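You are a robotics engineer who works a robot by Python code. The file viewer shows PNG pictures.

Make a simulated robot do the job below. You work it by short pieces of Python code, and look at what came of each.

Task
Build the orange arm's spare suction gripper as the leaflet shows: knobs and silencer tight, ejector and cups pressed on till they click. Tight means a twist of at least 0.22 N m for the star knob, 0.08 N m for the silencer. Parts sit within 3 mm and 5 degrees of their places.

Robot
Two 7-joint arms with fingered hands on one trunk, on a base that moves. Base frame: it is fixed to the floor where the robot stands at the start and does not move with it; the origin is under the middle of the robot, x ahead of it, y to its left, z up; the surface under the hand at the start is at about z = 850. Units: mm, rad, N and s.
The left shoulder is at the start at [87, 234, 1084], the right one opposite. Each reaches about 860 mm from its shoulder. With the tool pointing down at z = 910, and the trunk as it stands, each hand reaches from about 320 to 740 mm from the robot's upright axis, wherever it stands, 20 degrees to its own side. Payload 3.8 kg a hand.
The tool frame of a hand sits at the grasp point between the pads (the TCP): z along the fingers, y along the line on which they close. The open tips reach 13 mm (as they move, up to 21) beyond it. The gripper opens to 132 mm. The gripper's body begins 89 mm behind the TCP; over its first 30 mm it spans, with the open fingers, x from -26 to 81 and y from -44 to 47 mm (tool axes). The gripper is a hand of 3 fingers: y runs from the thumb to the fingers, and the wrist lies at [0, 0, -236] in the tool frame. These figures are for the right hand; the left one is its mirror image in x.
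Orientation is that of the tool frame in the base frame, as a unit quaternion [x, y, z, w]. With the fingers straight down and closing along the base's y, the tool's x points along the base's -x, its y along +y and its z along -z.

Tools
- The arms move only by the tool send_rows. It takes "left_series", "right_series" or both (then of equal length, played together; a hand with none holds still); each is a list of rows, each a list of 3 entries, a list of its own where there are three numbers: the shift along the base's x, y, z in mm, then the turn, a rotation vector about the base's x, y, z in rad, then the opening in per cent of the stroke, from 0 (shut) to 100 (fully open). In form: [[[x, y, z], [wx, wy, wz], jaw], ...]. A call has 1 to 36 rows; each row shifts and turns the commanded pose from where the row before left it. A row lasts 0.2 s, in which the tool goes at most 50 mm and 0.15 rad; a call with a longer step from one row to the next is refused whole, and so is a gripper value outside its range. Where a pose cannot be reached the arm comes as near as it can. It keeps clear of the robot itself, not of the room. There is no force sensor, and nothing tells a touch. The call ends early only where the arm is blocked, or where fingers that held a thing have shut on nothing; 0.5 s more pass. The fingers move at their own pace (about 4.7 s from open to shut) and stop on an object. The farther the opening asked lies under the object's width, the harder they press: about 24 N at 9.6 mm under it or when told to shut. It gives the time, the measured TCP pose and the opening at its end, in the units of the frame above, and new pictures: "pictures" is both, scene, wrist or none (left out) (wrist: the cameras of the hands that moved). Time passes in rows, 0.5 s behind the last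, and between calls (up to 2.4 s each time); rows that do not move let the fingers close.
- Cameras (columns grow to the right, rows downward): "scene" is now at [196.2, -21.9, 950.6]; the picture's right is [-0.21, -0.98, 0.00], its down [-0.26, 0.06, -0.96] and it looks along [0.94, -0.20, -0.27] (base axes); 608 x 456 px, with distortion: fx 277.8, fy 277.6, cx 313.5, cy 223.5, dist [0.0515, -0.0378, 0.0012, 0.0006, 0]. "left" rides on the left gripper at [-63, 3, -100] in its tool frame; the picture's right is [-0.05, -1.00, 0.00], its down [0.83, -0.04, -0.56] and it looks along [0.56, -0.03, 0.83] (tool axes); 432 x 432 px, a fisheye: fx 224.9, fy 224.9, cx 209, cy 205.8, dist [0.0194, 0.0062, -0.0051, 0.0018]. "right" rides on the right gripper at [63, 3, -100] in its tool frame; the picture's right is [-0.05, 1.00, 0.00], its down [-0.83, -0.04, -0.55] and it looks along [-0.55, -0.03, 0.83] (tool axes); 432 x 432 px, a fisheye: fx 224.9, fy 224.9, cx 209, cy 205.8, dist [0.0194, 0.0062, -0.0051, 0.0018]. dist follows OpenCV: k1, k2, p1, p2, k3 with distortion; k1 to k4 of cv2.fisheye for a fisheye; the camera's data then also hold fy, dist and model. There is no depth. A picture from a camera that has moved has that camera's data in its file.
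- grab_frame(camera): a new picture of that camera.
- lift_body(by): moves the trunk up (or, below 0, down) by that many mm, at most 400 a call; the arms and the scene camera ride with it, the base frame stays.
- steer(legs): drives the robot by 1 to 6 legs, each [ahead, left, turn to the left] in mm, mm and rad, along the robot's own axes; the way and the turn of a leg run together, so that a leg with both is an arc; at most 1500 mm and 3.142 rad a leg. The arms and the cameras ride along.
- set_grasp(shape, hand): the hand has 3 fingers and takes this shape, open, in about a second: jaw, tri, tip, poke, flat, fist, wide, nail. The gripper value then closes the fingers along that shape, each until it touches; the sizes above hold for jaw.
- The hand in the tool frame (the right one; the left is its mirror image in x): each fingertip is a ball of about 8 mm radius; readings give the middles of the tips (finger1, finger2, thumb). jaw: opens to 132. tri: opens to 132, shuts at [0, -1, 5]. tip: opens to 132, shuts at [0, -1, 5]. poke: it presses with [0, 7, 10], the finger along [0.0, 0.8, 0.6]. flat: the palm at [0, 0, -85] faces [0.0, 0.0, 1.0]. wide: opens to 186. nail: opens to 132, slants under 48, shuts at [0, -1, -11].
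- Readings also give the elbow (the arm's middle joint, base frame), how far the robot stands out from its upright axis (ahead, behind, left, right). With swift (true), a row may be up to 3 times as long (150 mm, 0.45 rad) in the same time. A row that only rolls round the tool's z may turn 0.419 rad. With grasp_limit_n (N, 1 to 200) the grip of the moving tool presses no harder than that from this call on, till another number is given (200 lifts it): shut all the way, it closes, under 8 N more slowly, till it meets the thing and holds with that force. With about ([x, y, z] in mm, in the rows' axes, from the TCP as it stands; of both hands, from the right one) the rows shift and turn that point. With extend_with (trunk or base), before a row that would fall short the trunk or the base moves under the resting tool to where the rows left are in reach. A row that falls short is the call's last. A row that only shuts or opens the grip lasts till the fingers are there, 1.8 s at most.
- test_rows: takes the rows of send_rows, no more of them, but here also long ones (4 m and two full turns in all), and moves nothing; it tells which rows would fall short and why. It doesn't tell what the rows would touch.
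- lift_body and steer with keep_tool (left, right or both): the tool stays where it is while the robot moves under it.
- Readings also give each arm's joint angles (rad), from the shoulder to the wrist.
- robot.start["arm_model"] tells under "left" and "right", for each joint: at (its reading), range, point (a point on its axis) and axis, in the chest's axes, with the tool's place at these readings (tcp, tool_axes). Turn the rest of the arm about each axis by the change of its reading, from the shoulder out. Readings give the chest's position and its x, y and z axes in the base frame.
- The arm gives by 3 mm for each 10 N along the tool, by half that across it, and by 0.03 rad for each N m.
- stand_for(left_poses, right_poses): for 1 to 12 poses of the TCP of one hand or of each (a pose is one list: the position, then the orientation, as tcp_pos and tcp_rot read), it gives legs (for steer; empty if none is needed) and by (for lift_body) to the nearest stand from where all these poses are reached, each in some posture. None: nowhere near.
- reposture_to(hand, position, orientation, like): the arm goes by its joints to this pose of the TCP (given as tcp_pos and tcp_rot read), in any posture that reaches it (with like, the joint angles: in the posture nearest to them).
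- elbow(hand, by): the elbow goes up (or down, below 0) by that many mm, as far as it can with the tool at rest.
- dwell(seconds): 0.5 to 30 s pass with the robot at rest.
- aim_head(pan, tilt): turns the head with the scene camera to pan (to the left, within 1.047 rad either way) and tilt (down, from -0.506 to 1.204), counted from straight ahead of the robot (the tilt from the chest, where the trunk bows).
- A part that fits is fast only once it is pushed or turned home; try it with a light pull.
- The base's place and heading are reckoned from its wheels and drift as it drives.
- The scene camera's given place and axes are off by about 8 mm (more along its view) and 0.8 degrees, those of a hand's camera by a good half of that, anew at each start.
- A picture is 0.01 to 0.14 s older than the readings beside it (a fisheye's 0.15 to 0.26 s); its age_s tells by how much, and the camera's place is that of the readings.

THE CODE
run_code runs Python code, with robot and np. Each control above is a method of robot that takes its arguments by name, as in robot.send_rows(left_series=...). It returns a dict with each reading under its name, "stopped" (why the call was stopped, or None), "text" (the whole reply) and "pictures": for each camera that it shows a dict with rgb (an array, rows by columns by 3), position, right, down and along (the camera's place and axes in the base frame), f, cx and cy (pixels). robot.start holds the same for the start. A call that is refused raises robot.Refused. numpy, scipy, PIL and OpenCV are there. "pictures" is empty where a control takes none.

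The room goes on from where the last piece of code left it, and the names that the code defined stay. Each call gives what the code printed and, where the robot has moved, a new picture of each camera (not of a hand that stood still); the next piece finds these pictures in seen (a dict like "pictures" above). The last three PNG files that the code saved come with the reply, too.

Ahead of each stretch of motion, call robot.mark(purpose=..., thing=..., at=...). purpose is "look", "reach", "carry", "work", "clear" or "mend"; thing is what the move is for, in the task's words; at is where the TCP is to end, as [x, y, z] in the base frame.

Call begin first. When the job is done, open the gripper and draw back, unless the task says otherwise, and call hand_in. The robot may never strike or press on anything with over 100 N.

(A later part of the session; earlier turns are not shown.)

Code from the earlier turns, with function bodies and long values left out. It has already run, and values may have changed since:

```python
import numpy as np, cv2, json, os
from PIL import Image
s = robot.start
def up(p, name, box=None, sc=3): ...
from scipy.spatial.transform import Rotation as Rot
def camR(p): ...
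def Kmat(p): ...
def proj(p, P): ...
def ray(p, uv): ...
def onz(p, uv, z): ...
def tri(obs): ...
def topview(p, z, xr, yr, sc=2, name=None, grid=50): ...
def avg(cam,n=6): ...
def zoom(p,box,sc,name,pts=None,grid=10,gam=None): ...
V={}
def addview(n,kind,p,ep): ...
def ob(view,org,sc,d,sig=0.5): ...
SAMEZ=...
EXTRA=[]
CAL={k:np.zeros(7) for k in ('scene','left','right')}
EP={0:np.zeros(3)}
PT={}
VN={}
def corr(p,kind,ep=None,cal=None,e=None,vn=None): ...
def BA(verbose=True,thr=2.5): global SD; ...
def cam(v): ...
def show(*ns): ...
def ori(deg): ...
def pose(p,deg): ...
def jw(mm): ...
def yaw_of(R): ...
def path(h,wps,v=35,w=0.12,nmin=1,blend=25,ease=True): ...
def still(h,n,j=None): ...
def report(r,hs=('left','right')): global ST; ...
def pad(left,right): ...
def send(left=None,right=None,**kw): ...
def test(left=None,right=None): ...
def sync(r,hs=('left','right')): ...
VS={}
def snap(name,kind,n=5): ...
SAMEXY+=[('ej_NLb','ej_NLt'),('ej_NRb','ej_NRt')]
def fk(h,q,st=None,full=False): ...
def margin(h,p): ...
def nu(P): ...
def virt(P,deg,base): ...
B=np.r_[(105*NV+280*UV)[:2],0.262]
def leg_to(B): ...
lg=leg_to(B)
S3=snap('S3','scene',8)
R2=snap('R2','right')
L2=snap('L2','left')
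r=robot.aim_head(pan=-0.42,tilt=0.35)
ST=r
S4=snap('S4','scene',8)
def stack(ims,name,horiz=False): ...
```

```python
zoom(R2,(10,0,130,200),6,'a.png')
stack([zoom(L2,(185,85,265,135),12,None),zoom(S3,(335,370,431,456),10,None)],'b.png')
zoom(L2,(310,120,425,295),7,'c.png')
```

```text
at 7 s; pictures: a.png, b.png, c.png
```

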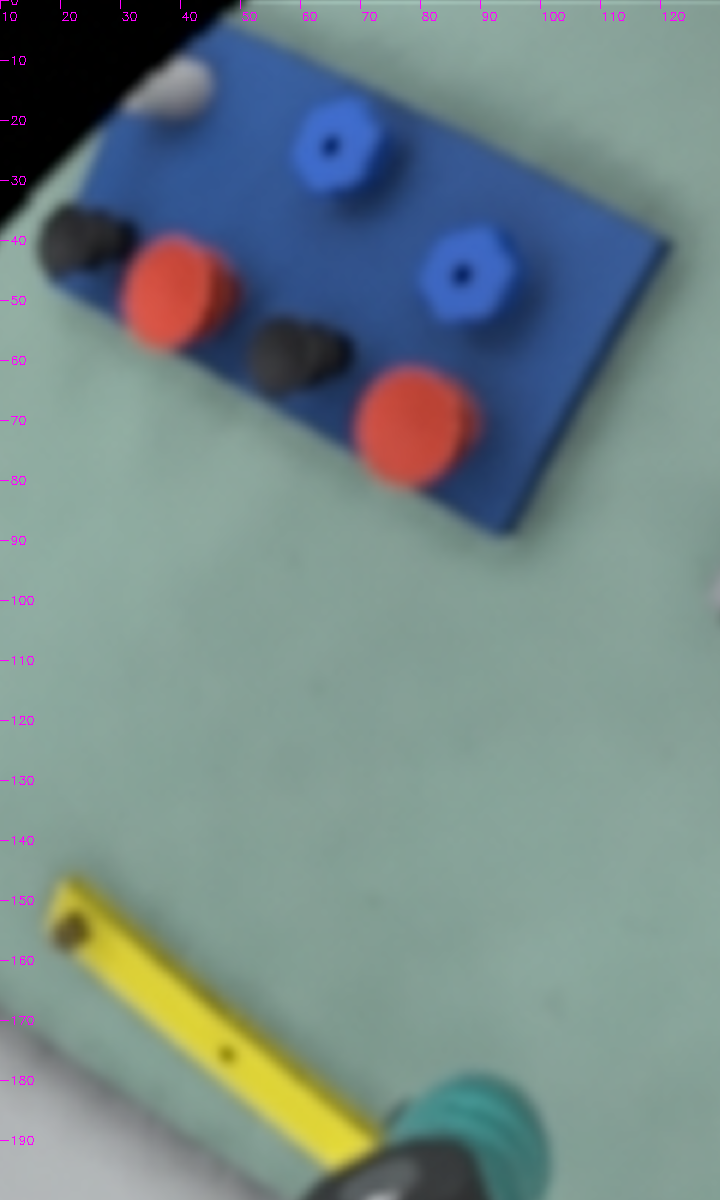

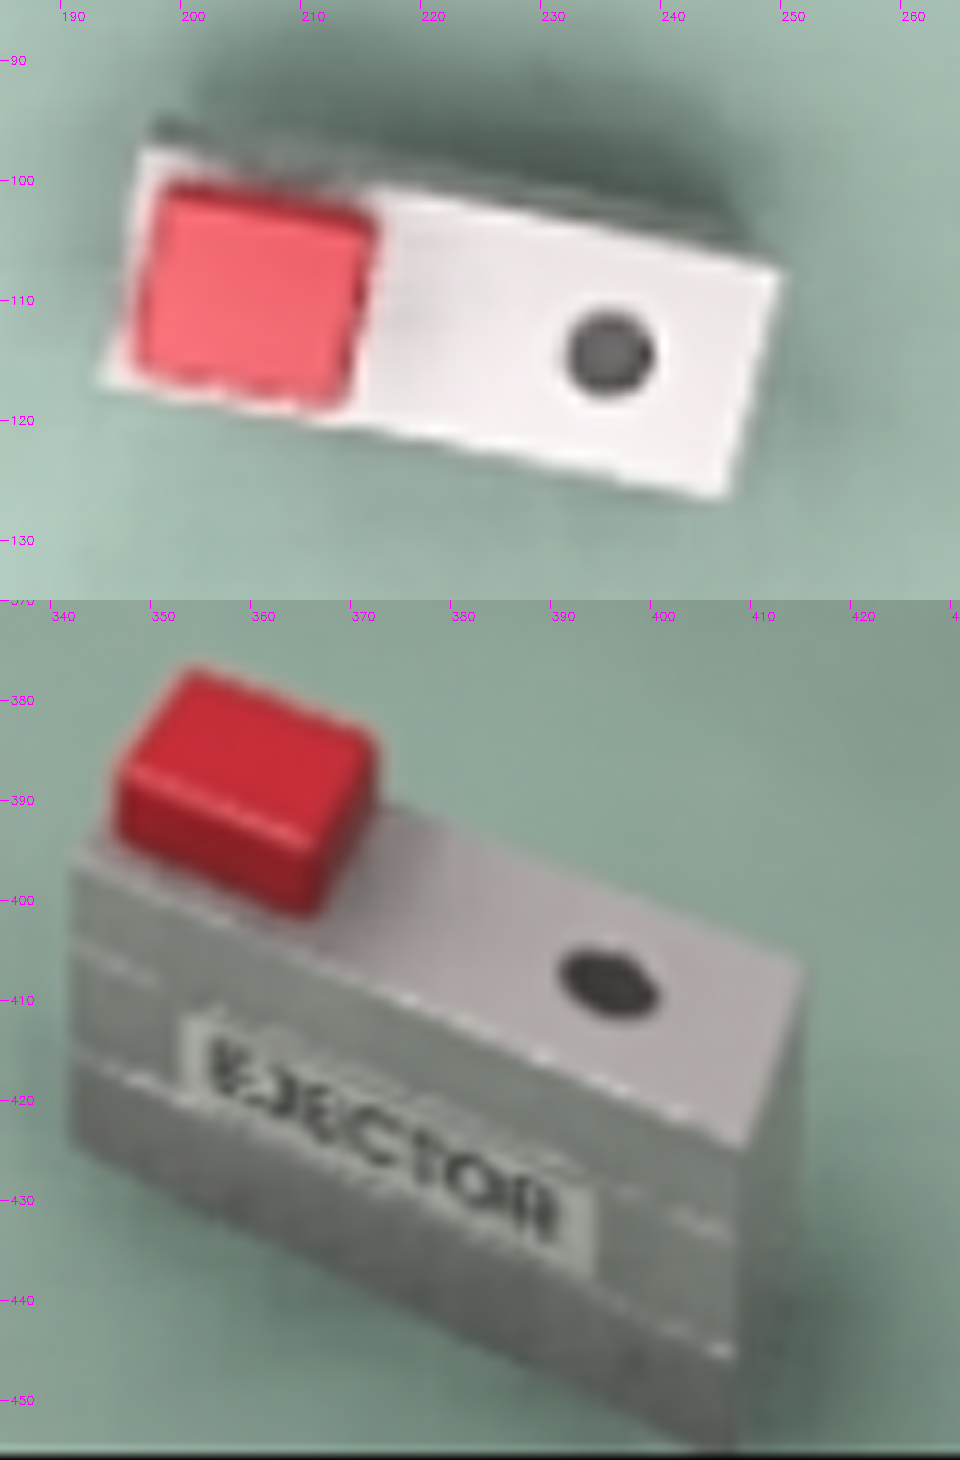

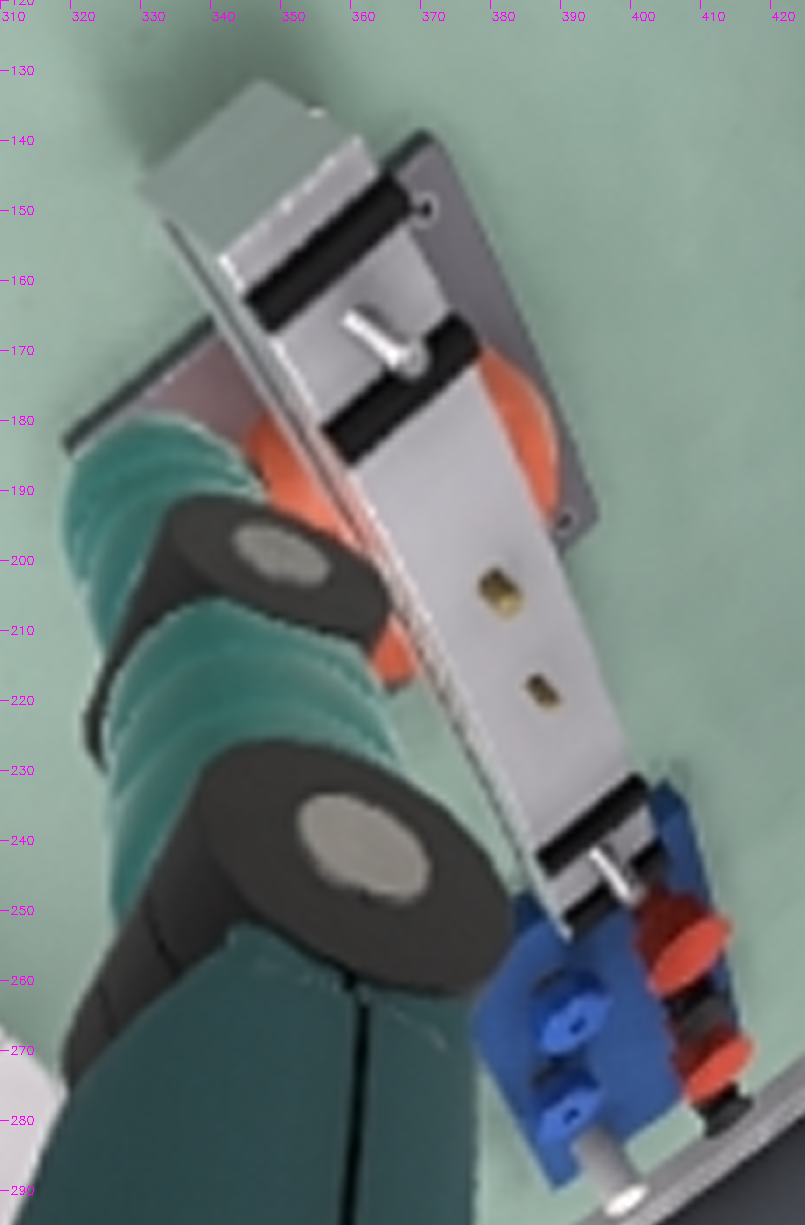

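```python
ob('S4',(215,240),6,dict(studL=(299,90),pinL=(858,232,.4),pinR=(1161,280,.4),bm_NLt=(63,229),scNL=(482,833,.25),pl_NLt=(364,895)))
ob('S4',(440,220),5.5,dict(studR=(541,410),bm_NRt=(866,679),bm_NRb=(762,900),scNR=(110,1117,.25),pl_NRt=(237,1246),pl_NRb=(226,1292),yb_hole=(609,156,.3),yb_nipL=(262,56),yb_NLb=(190,140)))
ob('R2',(120,70),6,dict(scNR=(427,116,.3),scNL=(735,343,.3),scFR=(262,350,.3),scFL=(557,552,.3),pinR=(429,361),pinL=(549,447),pl_NRt=(420,58,.7),pl_NLt=(787,332,.7),pl_FRt=(210,360,.7),pl_FLt=(564,596,.7),bm_NRt=(117,66,.7),bm_NLt=(890,616,.7),bm_FRt=(42,190,.7)))
ob('R2',(10,0),6,dict(knB=(331,146,.3),knA=(462,274,.3),red1=(408,428),red2=(166,293),blk1=(279,357),blk2=(66,242),tr_NLb=(675,241,.7),tr_FLt=(499,540,.7),yb_hole=(227,1054,.3),yb_NRb=(76,871,1)))
ob('R0',(135,210),6.5,dict(yb_hole=(308,540,.4)))
ob('L2',(185,85),12,dict(ej_hole=(610,354,.2),ej_FLt=(142,145,.3),ej_NLt=(98,384,.3),ej_NRt=(727,499,.3),ej_FRt=(785,271,.3)))
ob('S3',(335,370-60),10,dict(ej_hole=(609,984,.25),ej_NLt=(68,862),ej_NRt=(743,1146),ej_FRt=(806,962),ej_NLb=(70,1143)))
ob('L2',(310,120),7,dict(scFL=(424,209,.3),scFR=(564,521,.3),studL=(413,360),pinL=(508,603),pinR=(551,700),studR=(630,894),bm_NLt=(219,258),bm_FLt=(358,136),knA=(577,1023,.4),knB=(571,1114,.4),red1=(690,956),red2=(717,1068),sil=(626,1200),pl_FRt=(600,518)))
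SAMEZ[2]+=['yb_hole']
import inspect
BA()
```

```text
scene [-1.7  1.3 10.7] [ 0.9 -3.6 -7.9 -1.5] sd [1.2 2.6 1.2] [1.3 3.1 1.2 2.4]
left [4.4 2.6 9.4] [-1.2  1.9 -1.2  1.6] sd [1.8 2.  2.5] [2.5 2.6 2.8 2.2]
right [-1.8  1.9  2.6] [-4.3 -2.7 -0.5  0. ] sd [1.7 2.  2.5] [2.6 3.2 2.9 2.6]
ep {0: array([-4.23 , -0.553, -0.004]), 1: array([0., 0., 0.])} cost 61.7 n 195
L0 rms 0.26 []
L1 rms 0.29 []
L2 rms 0.2 []
R0 rms 0.29 []
R2 rms 0.4 []
S0 rms 0.25 []
S1 rms 0.22 []
S2 rms 0.27 []
S3 rms 0.2 []
S4 rms 0.25 []
bb_FLt [ 353.1 -134.7  856.7] [1.7 1.9 2.8]
bb_FRt [ 281.  -289.5  856.7] [2.2 2.5 2.8]
bb_NLb [ 326.4 -121.9  845.5] [1.6 1.8 2.8]
bb_NLt [ 326.4 -121.9  856.7] [1.6 1.8 2.8]
bb_NRt [ 254.5 -276.5  856.7] [2.2 2.5 2.8]
bb_hole [ 303.7 -205.7  856.7] [1.8 2.1 2.8]
bb_nipL [ 332.8 -144.5  875.4] [1.9 2.1 2.8]
blk1 [ 506.5 -198.9  895.5] [1.8 2.1 2.8]
blk2 [ 454.8 -306.7  895.5] [2.1 2.5 2.8]
bm_FLt [706.8 246.4 923.3] [1.6 1.9 2.7]
bm_FRt [578.9 -22.4 923.2] [1.5 1.7 2.7]
bm_NLt [672.1 263.4 923.3] [1.4 1.6 2.7]
bm_NRb [543.9  -5.6 885.2] [1.3 1.6 2.8]
bm_NRt [543.9  -5.6 923.3] [1.3 1.6 2.7]
ej_FLt [670.4 466.3 878.4] [1.6 1.7 2.8]
ej_FRt [679.7 395.2 878.5] [1.5 1.6 2.8]
ej_NLb [643.1 462.8 845.5] [1.5 1.6 2.8]
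ej_NLt [643.1 462.8 878.4] [1.5 1.6 2.8]
ej_NRb [652.5 391.9 845.6] [1.4 1.6 2.8]
ej_NRt [652.5 391.9 878.4] [1.4 1.6 2.8]
ej_hole [663.9 410.2 878.4] [1.4 1.6 2.8]
knA [ 480.1 -134.7  883.8] [1.6 1.9 2.8]
knB [ 431.9 -193.3  883.8] [1.7 2.  2.8]
pinL [634.4 140.6 934.1] [1.3 1.6 2.7]
pinR [615.6 101.1 934.1] [1.3 1.6 2.7]
pl_FLt [717.7 164.4 853.7] [2.3 2.4 2.8]
pl_FRt [648.6  21.9 853.7] [1.6 1.7 2.8]
pl_NLt [600.9 219.2 853.6] [1.2 1.5 2.8]
pl_NRb [533.3  76.9 845.6] [1.2 1.5 2.8]
pl_NRt [533.4  76.9 853.8] [1.2 1.5 2.8]
red1 [ 531.8 -144.6  895.4] [1.7 2.  2.8]
red2 [ 480.4 -252.7  895.4] [1.9 2.3 2.8]
scFL [699.7 158.1 855.4] [1.5 1.7 2.8]
scFR [642.4  39.5 855.4] [1.5 1.7 2.8]
scNL [607.4 202.1 855.4] [1.2 1.5 2.8]
scNR [550.6  83.4 855.4] [1.2 1.5 2.8]
sil [ 399.2 -279.8  899.7] [2.  2.4 2.8]
studL [674.6 224.4 945. ] [1.4 1.6 2.7]
studR [575.9  17.3 945. ] [1.4 1.6 2.7]
tr_FLb [ 573.6 -125.4  845.6] [1.7 2.  2.8]
tr_FLt [ 573.6 -125.4  860.3] [1.7 2.  2.8]
tr_FRt [ 466.9 -350.7  860.4] [2.3 2.8 2.8]
tr_NLb [466.  -74.6 845.5] [1.4 1.7 2.8]
tr_NLt [466.  -74.6 860.4] [1.4 1.7 2.8]
tr_NRb [ 359.1 -299.1  845.5] [2.  2.5 2.8]
tr_NRt [ 359.2 -299.1  860.3] [2.  2.5 2.8]
yb_NLb [ 860.  -169.8  845.5] [3.1 2.8 2.8]
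yb_NRb [ 729.6 -365.9  845.6] [3.5 3.4 2.8]
yb_hole [ 806.9 -276.2  856.7] [2.7 3.  2.8]
yb_nipL [ 861.7 -192.1  875.4] [3.2 3.  2.8]
yb_nipR [ 747.  -355.6  875.4] [5.  4.  2.8]
at 7 s; pictures: none, as the robot has not moved
```

```python
VS.update(S0=s,S1=s,L0=s,R0=s)
def T(h,st=None):
    st=st or ST; return np.array(st[h+'_tcp_pos'],float),Rot.from_quat(st[h+'_tcp_rot'])
def tips(h,st=None):
    st=st or ST; p,R=T(h,st); return p+R.apply(np.array(st[h+'_fingertips']))
def ball(c,P,r,n=24):
    d=P-np.asarray(c['position']); L=np.linalg.norm(d); d=d/L; a=np.cross(d,[0.3,0.1,1]); a/=np.linalg.norm(a); b=np.cross(d,a)
    t=np.linspace(0,2*np.pi,n,endpoint=False); return proj(c,P+r/np.sqrt(1-(r/L)**2)*(np.cos(t)[:,None]*a+np.sin(t)[:,None]*b))
def circ(P,r,n=24,R=None):
    t=np.linspace(0,2*np.pi,n,endpoint=False); q=np.c_[r*np.cos(t),r*np.sin(t),0*t]
    return np.asarray(P)+(q if R is None else R.apply(q))
def tipview(v,h,i,w=22,sc=8):
    c=cam(v); tp=tips(h,VS[v]); e=EP[V[v][2]]; c0=np.array([500.,0,0]); tp=Rot.from_rotvec([0,0,e[2]]).apply(tp-c0)+c0+[e[0],e[1],0]
    u=proj(c,tp[i]); return zoom(c,(u[0]-w,u[1]-w,u[0]+w,u[1]+w),sc,None,np.vstack([ball(c,q,8) for q in tp]))
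stack([tipview('S0','left',2),tipview('S1','left',2),tipview('S1','left',1),tipview('S4','left',2)],'a.png',True)
stack([tipview('L0','left',0,50,6),tipview('L0','left',2,50,6)],'b.png',True)
stack([tipview('R0','right',0,50,6),tipview('R0','right',2,50,6)],'c.png',True)
```

```text
at 7 s; pictures: a.png, b.png, c.png
```

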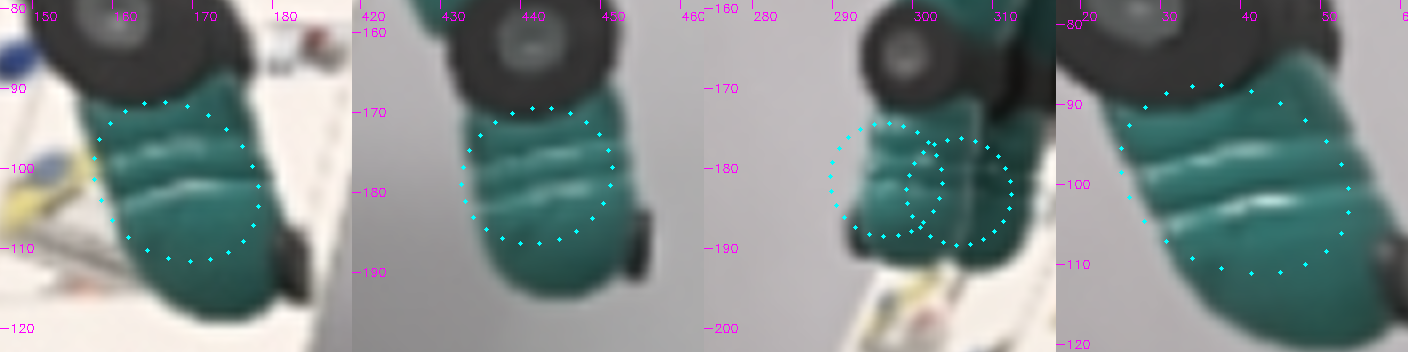

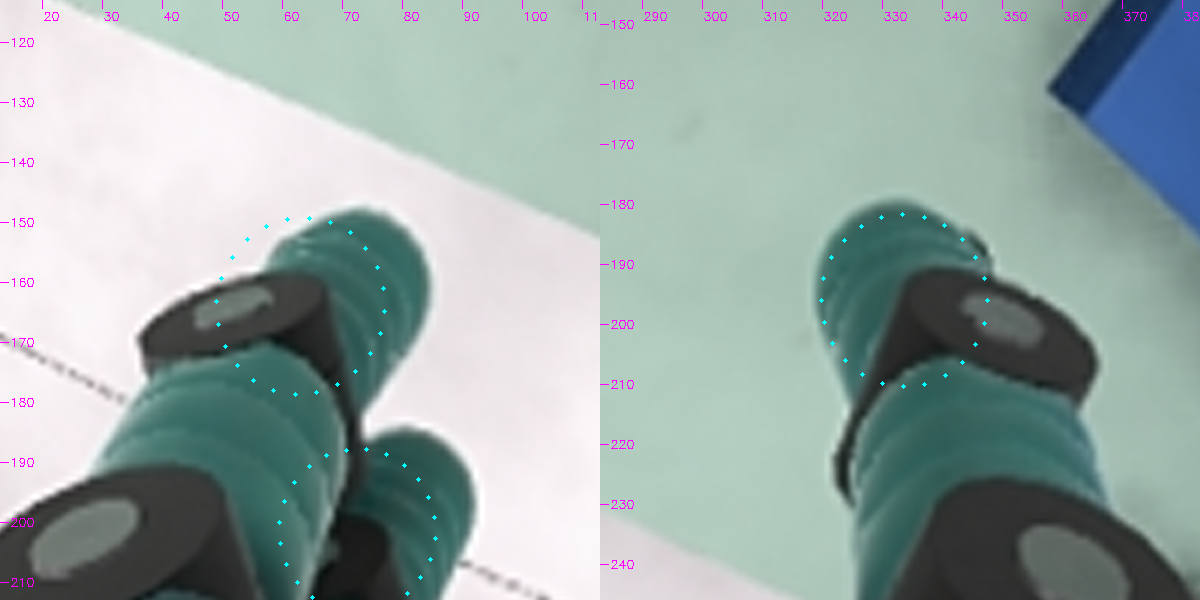

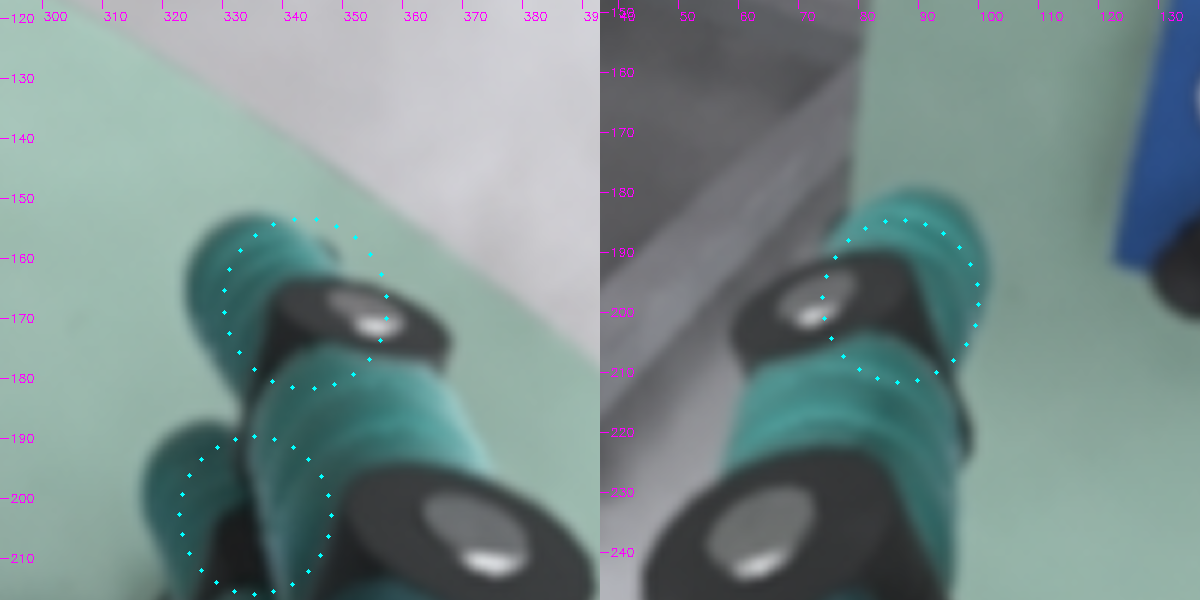

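```python
TIPOBS=[]
def tipob(v,h,i,off,sg):
    k,p,e=V[v]; P=tips(h,VS[v])[i]; u=proj(corr(p,k,vn=VN.get(v)),P)+np.array(off); TIPOBS.append((v,P,u,sg))
tipob('S0','left',2,(23/8,61/8),1); tipob('S1','left',2,(18/8,55/8),1); tipob('S1','left',1,(29/8,31/8),.8)
for i,o in enumerate([(44,-10),(40,-21),(-8,-14)]): tipob('L0','left',i,np.array(o)/6,1.3)
for i,o in enumerate([(-39,-6),(-38,-17),(12,-33)]): tipob('R0','right',i,np.array(o)/6,1.3)
def tipres(D,cal): return np.concatenate([(proj(corr(V[v][1],V[v][0],cal=cal[V[v][0]]),P)-u)/sg for v,P,u,sg in TIPOBS])
EXTRA[:]=[tipres]
BA(False); print(tipres(None,CAL).round(1))
show('yb_hole','yb_nipL','yb_nipR','yb_NLb','yb_NRb','studL','studR')
d=PT['yb_NLb']-PT['yb_NRb']; ya=np.degrees(np.arctan2(d[1],d[0])); print(ya)
c=PT['yb_hole']
rows=path('right',[([c[0]-25,c[1]+45,1010],ori(ya-8),jw(58)),([c[0],c[1],915],ori(ya),jw(58))],v=42,blend=60,nmin=13); print(len(rows))
t=test(right=rows+[[[0,0,-30],[0,0,0],40]]*2)
```

```text
scene [-2.6 -3.2  9.7] [ 2.4 -8.4 -9.7 -0.5] sd [0.7 0.6 0.8] [1.2 2.1 1.  2.3]
left [1.7 4.1 4.7] [-1.6  4.4 -4.5  1.7] sd [0.7 0.5 0.8] [2.4 2.4 1.9 2.2]
right [-0.1  4.1 -2. ] [-8.5 -2.4 -5.6  0.9] sd [0.7 0.6 1. ] [2.3 2.5 2.3 2.1]
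ep {0: array([-3.379, -2.086, -0.004]), 1: array([0., 0., 0.])} cost 74.7 n 195
[ 0.6 -1.5  0.1 -1.6 -1.6  0.6 -0.2 -0.9 -0.4 -0.1 -0.7 -0.4  0.1 -1.4  0.5 -0.6 -0.4  0.5]
yb_hole [ 812.2 -275.8  861.1] [1.9 1.8 0.7]
yb_nipL [ 866.6 -190.8  879.8] [2.6 1.9 0.9]
yb_nipR [ 753.1 -355.9  879.8] [4.7 3.1 0.9]
yb_NLb [ 864.9 -168.5  849.8] [2.4 1.7 0.7]
yb_NRb [ 735.2 -366.   849.8] [3.  2.4 0.7]
studL [676.1 226.3 949.6] [0.8 0.6 0.6]
studR [578.2  18.3 949.6] [0.8 0.8 0.6]
56.72650118287023
15
TEST every row is in reach
right fingertips at the last pose, as now bent (base frame): [[744.0, -245.0, 850.0], [757.0, -225.0, 850.0], [875.0, -317.0, 851.0]]
at 7 s; pictures: scene
```

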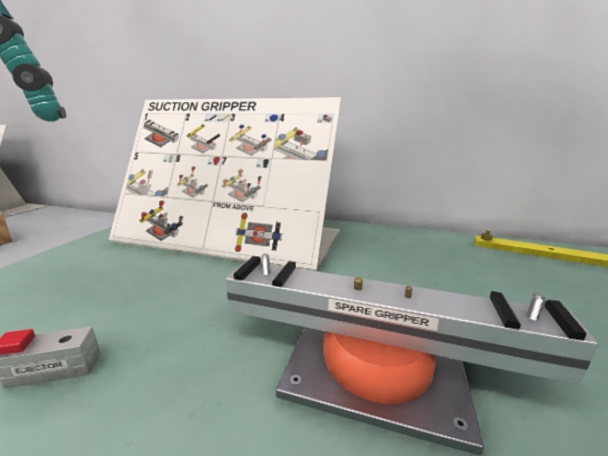

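```python
robot.mark(purpose="reach", thing="yellow cross bar", at=[812,-276,865])
r=send(right=rows)
R3=snap('R3','right'); S5=snap('S5','scene')
c=cam('R3'); zoom(c,(90,0,340,340),4,'a.png',proj(c,[PT[k] for k in PT if k.startswith('yb')]))
c=cam('S5'); zoom(c,(465,160,608,280),8,'b.png',np.vstack([proj(c,[PT[k] for k in PT if k.startswith('yb')])]+[ball(c,q,8) for q in tips('right')]))
print(r['chest position'],r['chest axes'])
```

```text
t 10.9 stopped None
right [814.8, -276.2, 915.2] yaw 56.7 err [ 2.6 -0.4  0.2] [ 2.  1. -0.] w 57.6 
   tips [[11.8, 36.9, 4.6], [-11.9, 36.8, 4.9], [0.2, -38.8, 3.6]] q [1.164, 1.398, -1.159, 0.888, 1.731, -1.428, -2.564] elb [519.4, -246.5, 1189.2]
[192.6, 204.5, 1180.1] [[0.9581, 0.2476, -0.144], [-0.2502, 0.9682, 0.0], [0.1394, 0.036, 0.9896]]
at 11 s; pictures: scene, right, a.png, b.png
```

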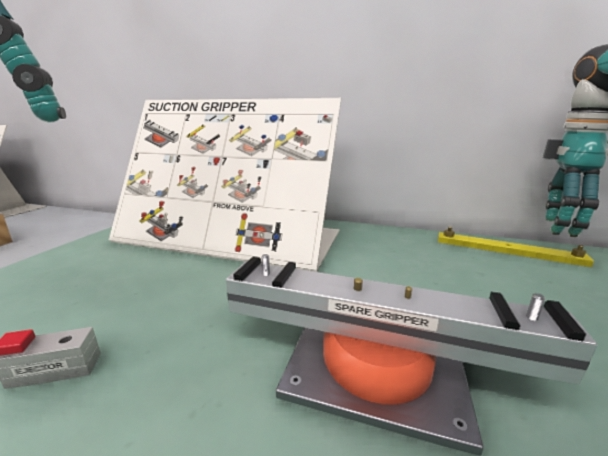

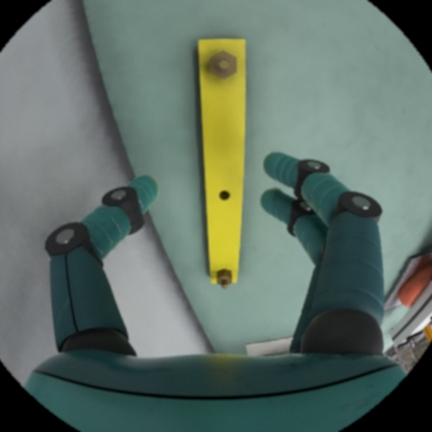

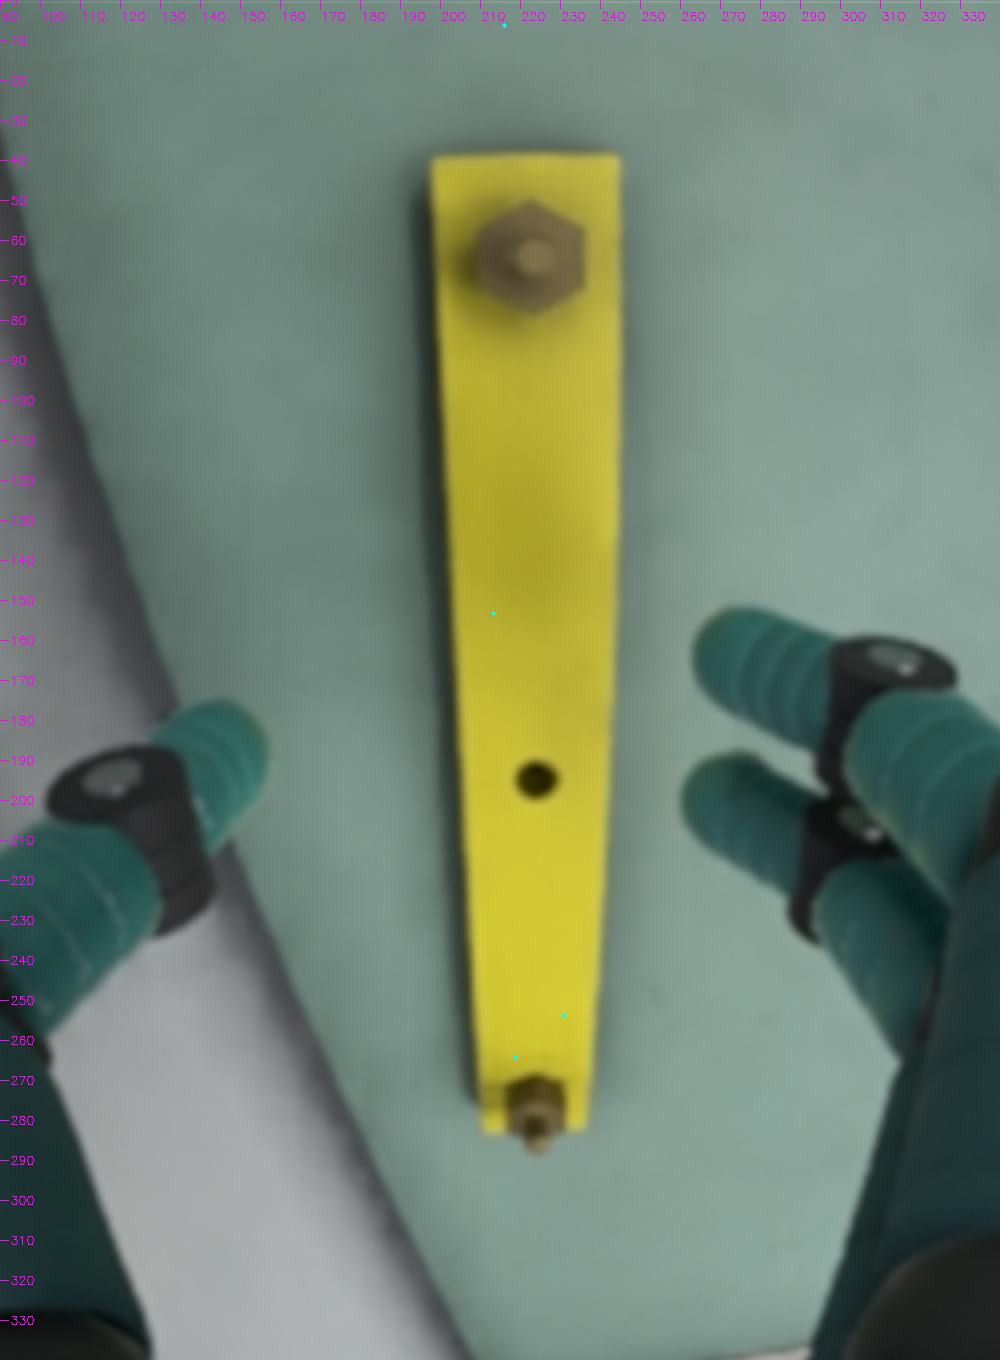

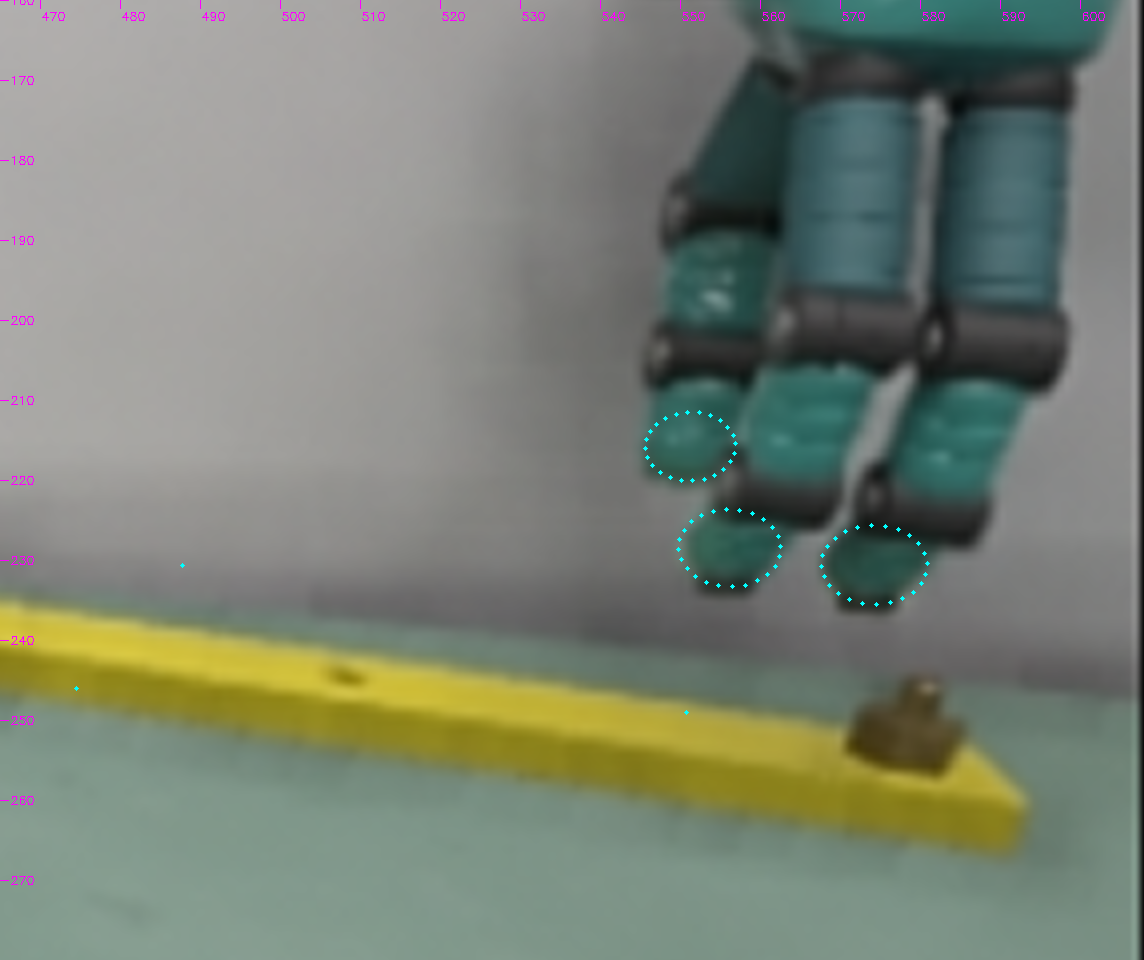

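```python
from scipy import ndimage as ndi
def blob(p,uv,r,dark=True,ch=None):
    """centroid of a dark/bright blob near uv"""
    g=p['rgb'].astype(float); g=g.mean(2) if ch is None else g@np.array(ch,float)
    if dark: g=-g
    u=np.array(uv,float)
    for _ in range(4):
        t=np.arange(-r,r+.01,.25); X,Y=np.meshgrid(t,t); m=X**2+Y**2<=r*r
        a=ndi.map_coordinates(g,[Y+u[1],X+u[0]],order=1); bg=np.median(a[m&(X**2+Y**2>(r*.85)**2)]); pk=np.percentile(a[m],97)
        w=np.clip((a-bg)/(pk-bg)-.35,0,.3)*m; u=u+np.array([(w*X).sum(),(w*Y).sum()])/w.sum()
    return u
R3b=snap('R3b','right',3); print('changed since:',np.abs(R3b['rgb'].astype(float)-R3['rgb']).mean())
c=cam('R3b'); u=blob(c,(224,195),9); H=onz(c,u,861.1); print(u,H)
K=onz(c,np.array([(432,157),(621,154),(483,1135),(588,1130)])/4+[90,0],861.1); print(K,K.mean(0))
d=K[2]+K[3]-K[0]-K[1]; ya=np.degrees(np.arctan2(d[1],d[0])); print(ya,np.linalg.norm(d)/2,np.linalg.norm(K[0]-K[1]),np.linalg.norm(K[2]-K[3]))
print(tri([(c,u),(cam('S5'),(465+345/8,160+676/8))]))
print('hole dia',np.linalg.norm(np.diff(onz(c,[(90+515/4,195),(90+558/4,195)],861.1),axis=0)))
print(tri([(c,(90+535/4,257/4)),(cam('S5'),(465+923/8,160+683/8))]))
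print(c['position'],R3b['position'],ST['right_tcp_pos'])
```

```text
changed since: 7.42366469478738
[224.144 194.865] [ 826.09  -240.918  861.1  ]
[[ 772.52  -347.916  861.1  ]
 [ 747.214 -331.106  861.1  ]
 [ 905.804 -148.89   861.1  ]
 [ 879.846 -132.404  861.1  ]] [ 826.346 -240.079  861.1  ]
56.233734876820954 239.21728164362437 30.38027748155449 30.751026517137007
(array([ 838.711, -227.793,  852.195]), [array([-4. , 11.9]), array([5.5, 4.3])])
hole dia 8.885733733183837
(array([ 780.856, -316.672,  875.872]), [array([-7.3, 20.2]), array([10.2,  2. ])])
[ 778.938 -326.296 1019.16 ] [ 777.5 -328.1 1015.2] [814.8, -276.2, 915.2]
at 11 s; pictures: none, as the robot has not moved
```

```python
print(onz(cam('S5'),(465+345/8,160+676/8),861.1),onz(cam('S5'),(465+923/8,160+683/8),879.8), onz(cam('R3b'),(90+535/4,257/4),879.8))
S5b=snap('S5b','scene',3)
c=cam('S5b'); zoom(c,(420,160,608,280),6,'b.png',np.vstack([proj(c,K),proj(c,H)]))
stack([R3['rgb'],R3b['rgb']],'a.png',True)
```

```text
[ 840.202 -215.282  861.1  ] [ 783.31  -296.951  879.8  ] [ 770.253 -324.509  879.8  ]
at 11 s; pictures: b.png, a.png
```

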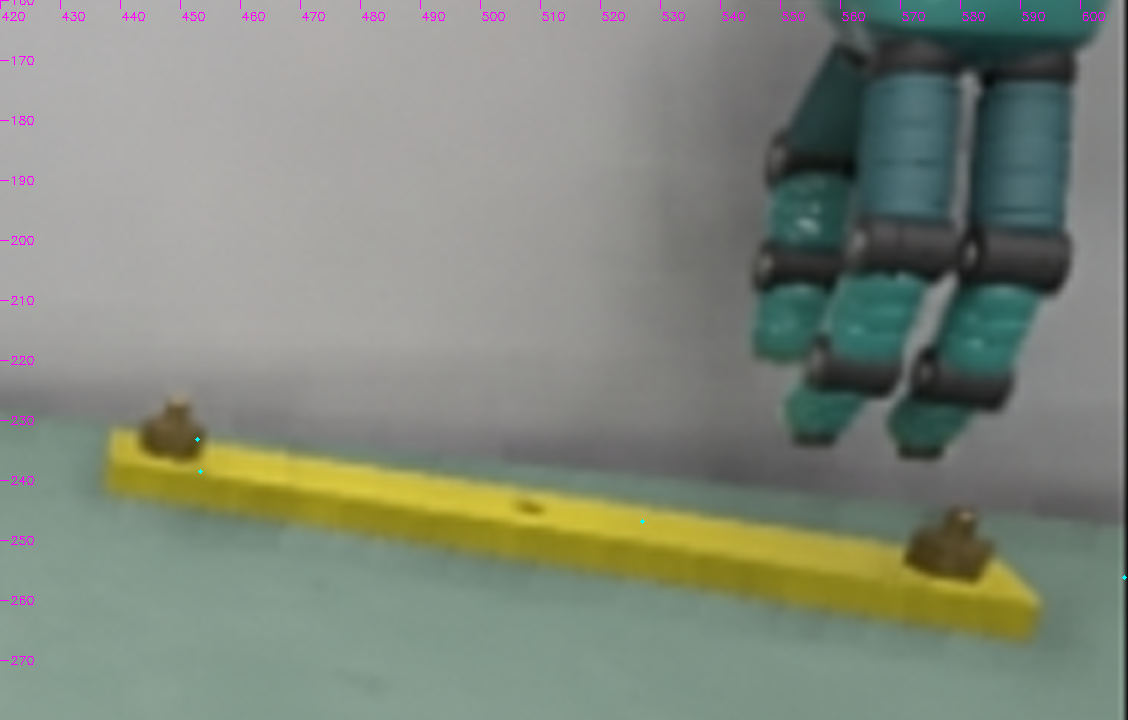

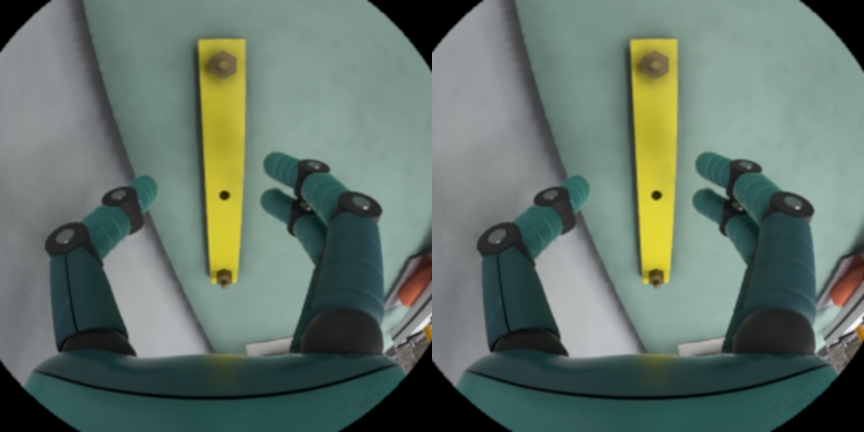

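```python
print(R3b['age_s'],S5b['age_s'])
r=robot.dwell(seconds=1.0); report(r,['right'])
R4=snap('R4','right',4); S6=snap('S6','scene',4)
c=cam('S6'); zoom(c,(400,160,608,280),6,'b.png',np.vstack([proj(c,K),proj(c,H)]))
zoom(R4,(150,60,300,330),4.5,'a.png')
```

```text
0.21 0.023
t 12.0 stopped None
right [814.7, -276.2, 915.4] yaw 56.7 err [ 2.5 -0.4  0.4] [-1.  2. -0.] w 57.6 
   tips [[11.8, 36.9, 4.6], [-11.9, 36.8, 4.9], [0.2, -38.8, 3.6]] q [1.164, 1.401, -1.159, 0.894, 1.731, -1.428, -2.56] elb [521.5, -248.4, 1194.0]
at 12 s; pictures: scene, b.png, a.png
```

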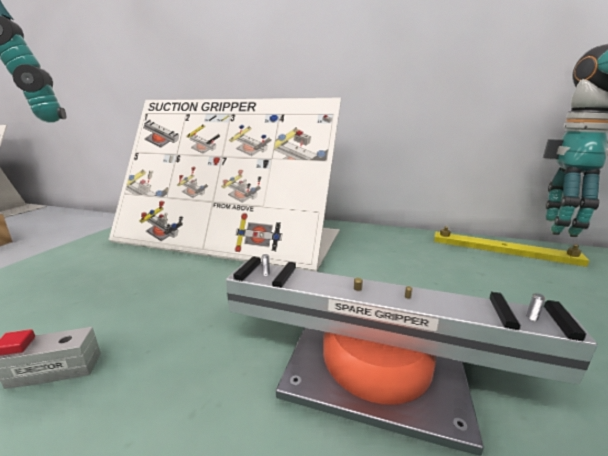

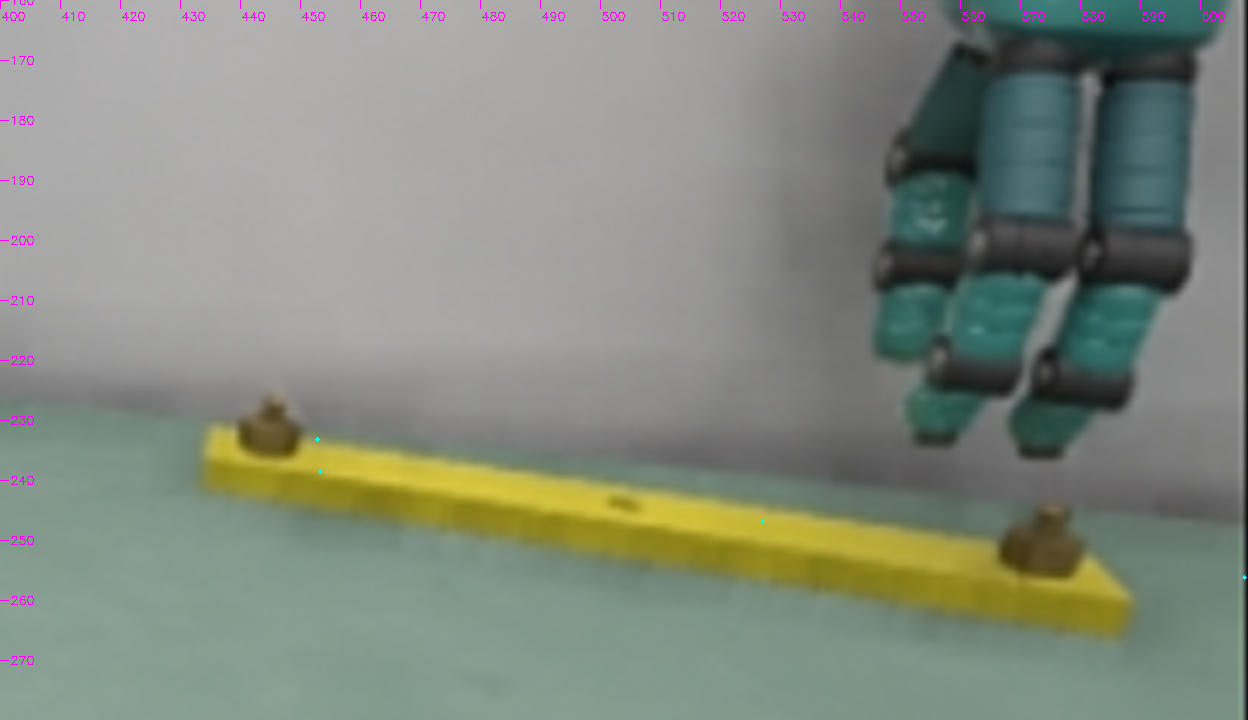

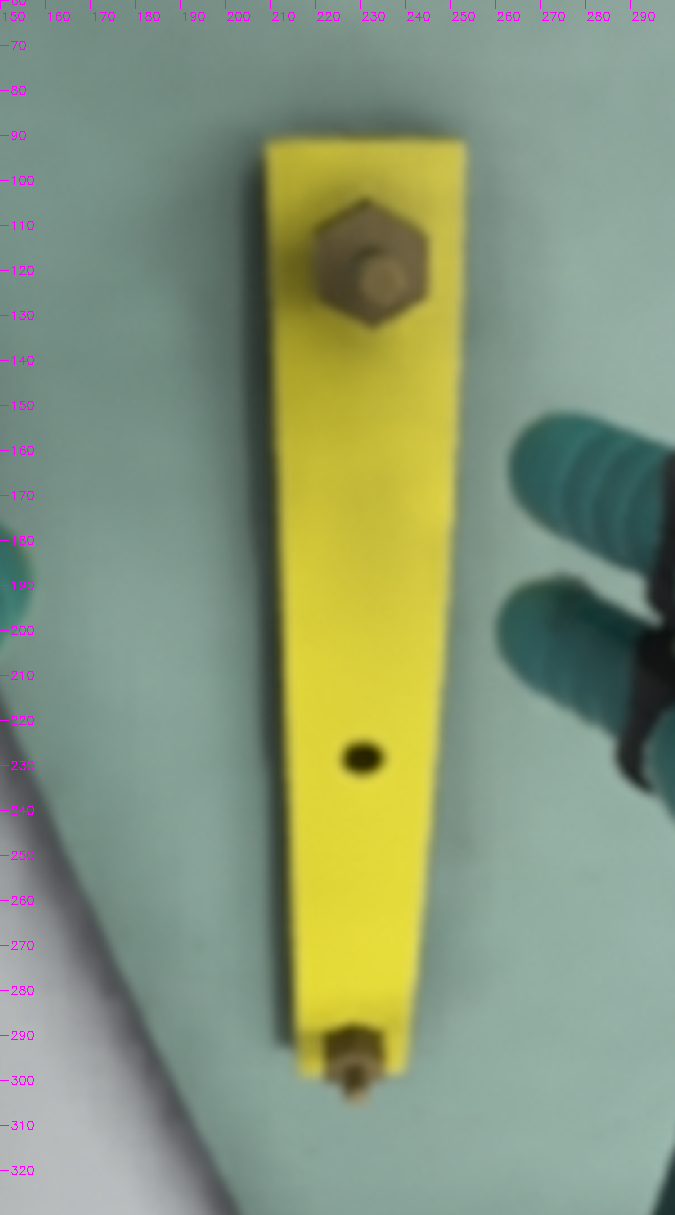

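```python
ob('R4',(150,60),4.5,dict(y2_hole=(362,758,.3),y2_nipR=(383,280),y2_nipL=(356,1097),y2_NRt=(467,141),y2_FRt=(264,141),y2_NLt=(407,1074),y2_FLt=(298,1078)))
ob('S6',(400,160),6,dict(y2_hole=(624,503,.3),y2_nipR=(1054,508),y2_nipL=(275,399),y2_NRt=(1135,599),y2_NRb=(1126,640),y2_NLb=(203,487),y2_FLt=(207,425)))
SAMEZ[2]+=['y2_hole','y2_NRt','y2_FRt','y2_NLt','y2_FLt']; SAMEZ[0]+=['y2_NRb','y2_NLb']; SAMEZ[11]+=['y2_nipR','y2_nipL']; SAMEXY+=[('y2_NRb','y2_NRt'),('y2_NLb','y2_NLt')]
BA(False); show(*[k for k in PT if k.startswith('y2')])
d=PT['y2_NLt']+PT['y2_FLt']-PT['y2_NRt']-PT['y2_FRt']; ya=np.degrees(np.arctan2(d[1],d[0])); print(ya,np.linalg.norm(d)/2,np.linalg.norm(PT['y2_nipL']-PT['y2_nipR']))
sync(ST,['right'])
H=PT['y2_hole']
rows=path('right',[([H[0],H[1],898],ori(ya),jw(48)),([H[0],H[1],864.5],None,None)],v=25,blend=25)
t=test(right=rows)
```

```text
scene [-2.8 -3.4  9.8] [ 1.8 -7.7 -9.4 -0.7] sd [0.6 0.6 0.8] [1.1 1.7 1.  2.3]
left [1.8 4.2 4.7] [-2.   3.9 -4.1  2. ] sd [0.6 0.5 0.8] [2.4 2.3 1.8 2.2]
right [-0.1  4.3 -1.7] [-7.  -2.2 -4.9  0.9] sd [0.7 0.6 0.9] [2.1 2.4 2.1 2.1]
ep {0: array([-3.373, -1.81 , -0.004]), 1: array([0., 0., 0.])} cost 78.0 n 209
y2_FLt [ 920.2 -117.7  861.4] [1.  1.  0.6]
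y2_FRt [ 788.1 -315.   861.4] [0.7 0.7 0.6]
y2_NLb [ 893.9 -101.5  850. ] [1.  1.1 0.6]
y2_NLt [ 893.9 -101.5  861.4] [1.  1.1 0.6]
y2_NRb [ 762.7 -297.9  850. ] [0.7 0.7 0.6]
y2_NRt [ 762.8 -297.9  861.4] [0.7 0.7 0.6]
y2_hole [ 841.3 -208.3  861.4] [0.7 0.7 0.6]
y2_nipL [ 897.2 -125.   879.7] [0.9 1.  0.7]
y2_nipR [ 785.1 -291.1  879.7] [0.7 0.7 0.7]
56.2298224868518 236.7887446081054 200.35293580968388
TEST every row is in reach
right fingertips at the last pose, as now bent (base frame): [[802.0, -197.0, 859.0], [815.0, -177.0, 859.0], [871.0, -229.0, 860.0]]
at 12 s; pictures: scene
```

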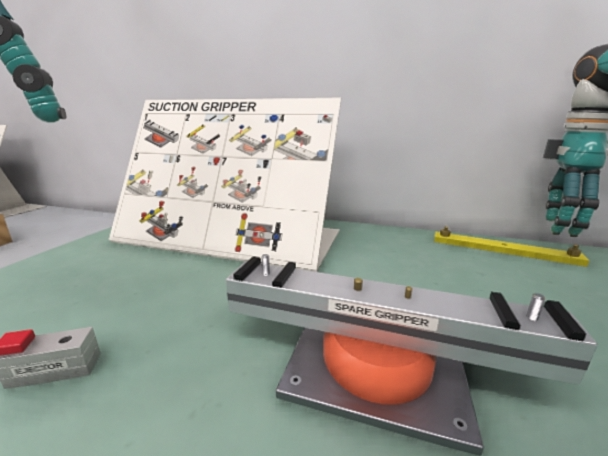

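```python
g=H+ori(ya).apply([0,0.7,0])
rows=path('right',[([g[0],g[1],895],ori(ya),jw(48)),([g[0],g[1],863.7],None,None)],v=22,blend=22)
robot.mark(purpose="reach", thing="yellow cross bar", at=[841,-208,864])
r=send(right=rows)
R5=snap('R5','right',4); S7=snap('S7','scene',4)
Y2=[PT[k] for k in PT if k.startswith('y2')]
def over(v,P,h=None):
    c=cam(v); a=[proj(c,np.array(P).reshape(-1,3))]
    if h: a+=[ball(c,q,8) for q in tips(h,VS[v])]
    return np.vstack(a)
zoom(R5,(110,0,320,345),4,'a.png',over('R5',Y2,'right'))
zoom(S7,(460,200,560,270),10,'b.png',over('S7',Y2,'right'))
```

```text
t 13.6 stopped None
right [839.1, -206.3, 864.0] yaw 56.2 err [-1.7  1.6  0.3] [-2. -1. -0.] w 48.5 
   tips [[12.3, 32.3, 5.6], [-11.6, 31.9, 4.8], [0.7, -33.2, 3.8]] q [1.187, 1.251, -1.213, 0.888, 1.695, -1.349, -2.423] elb [546.2, -217.2, 1163.7]
at 14 s; pictures: scene, right, a.png, b.png
```

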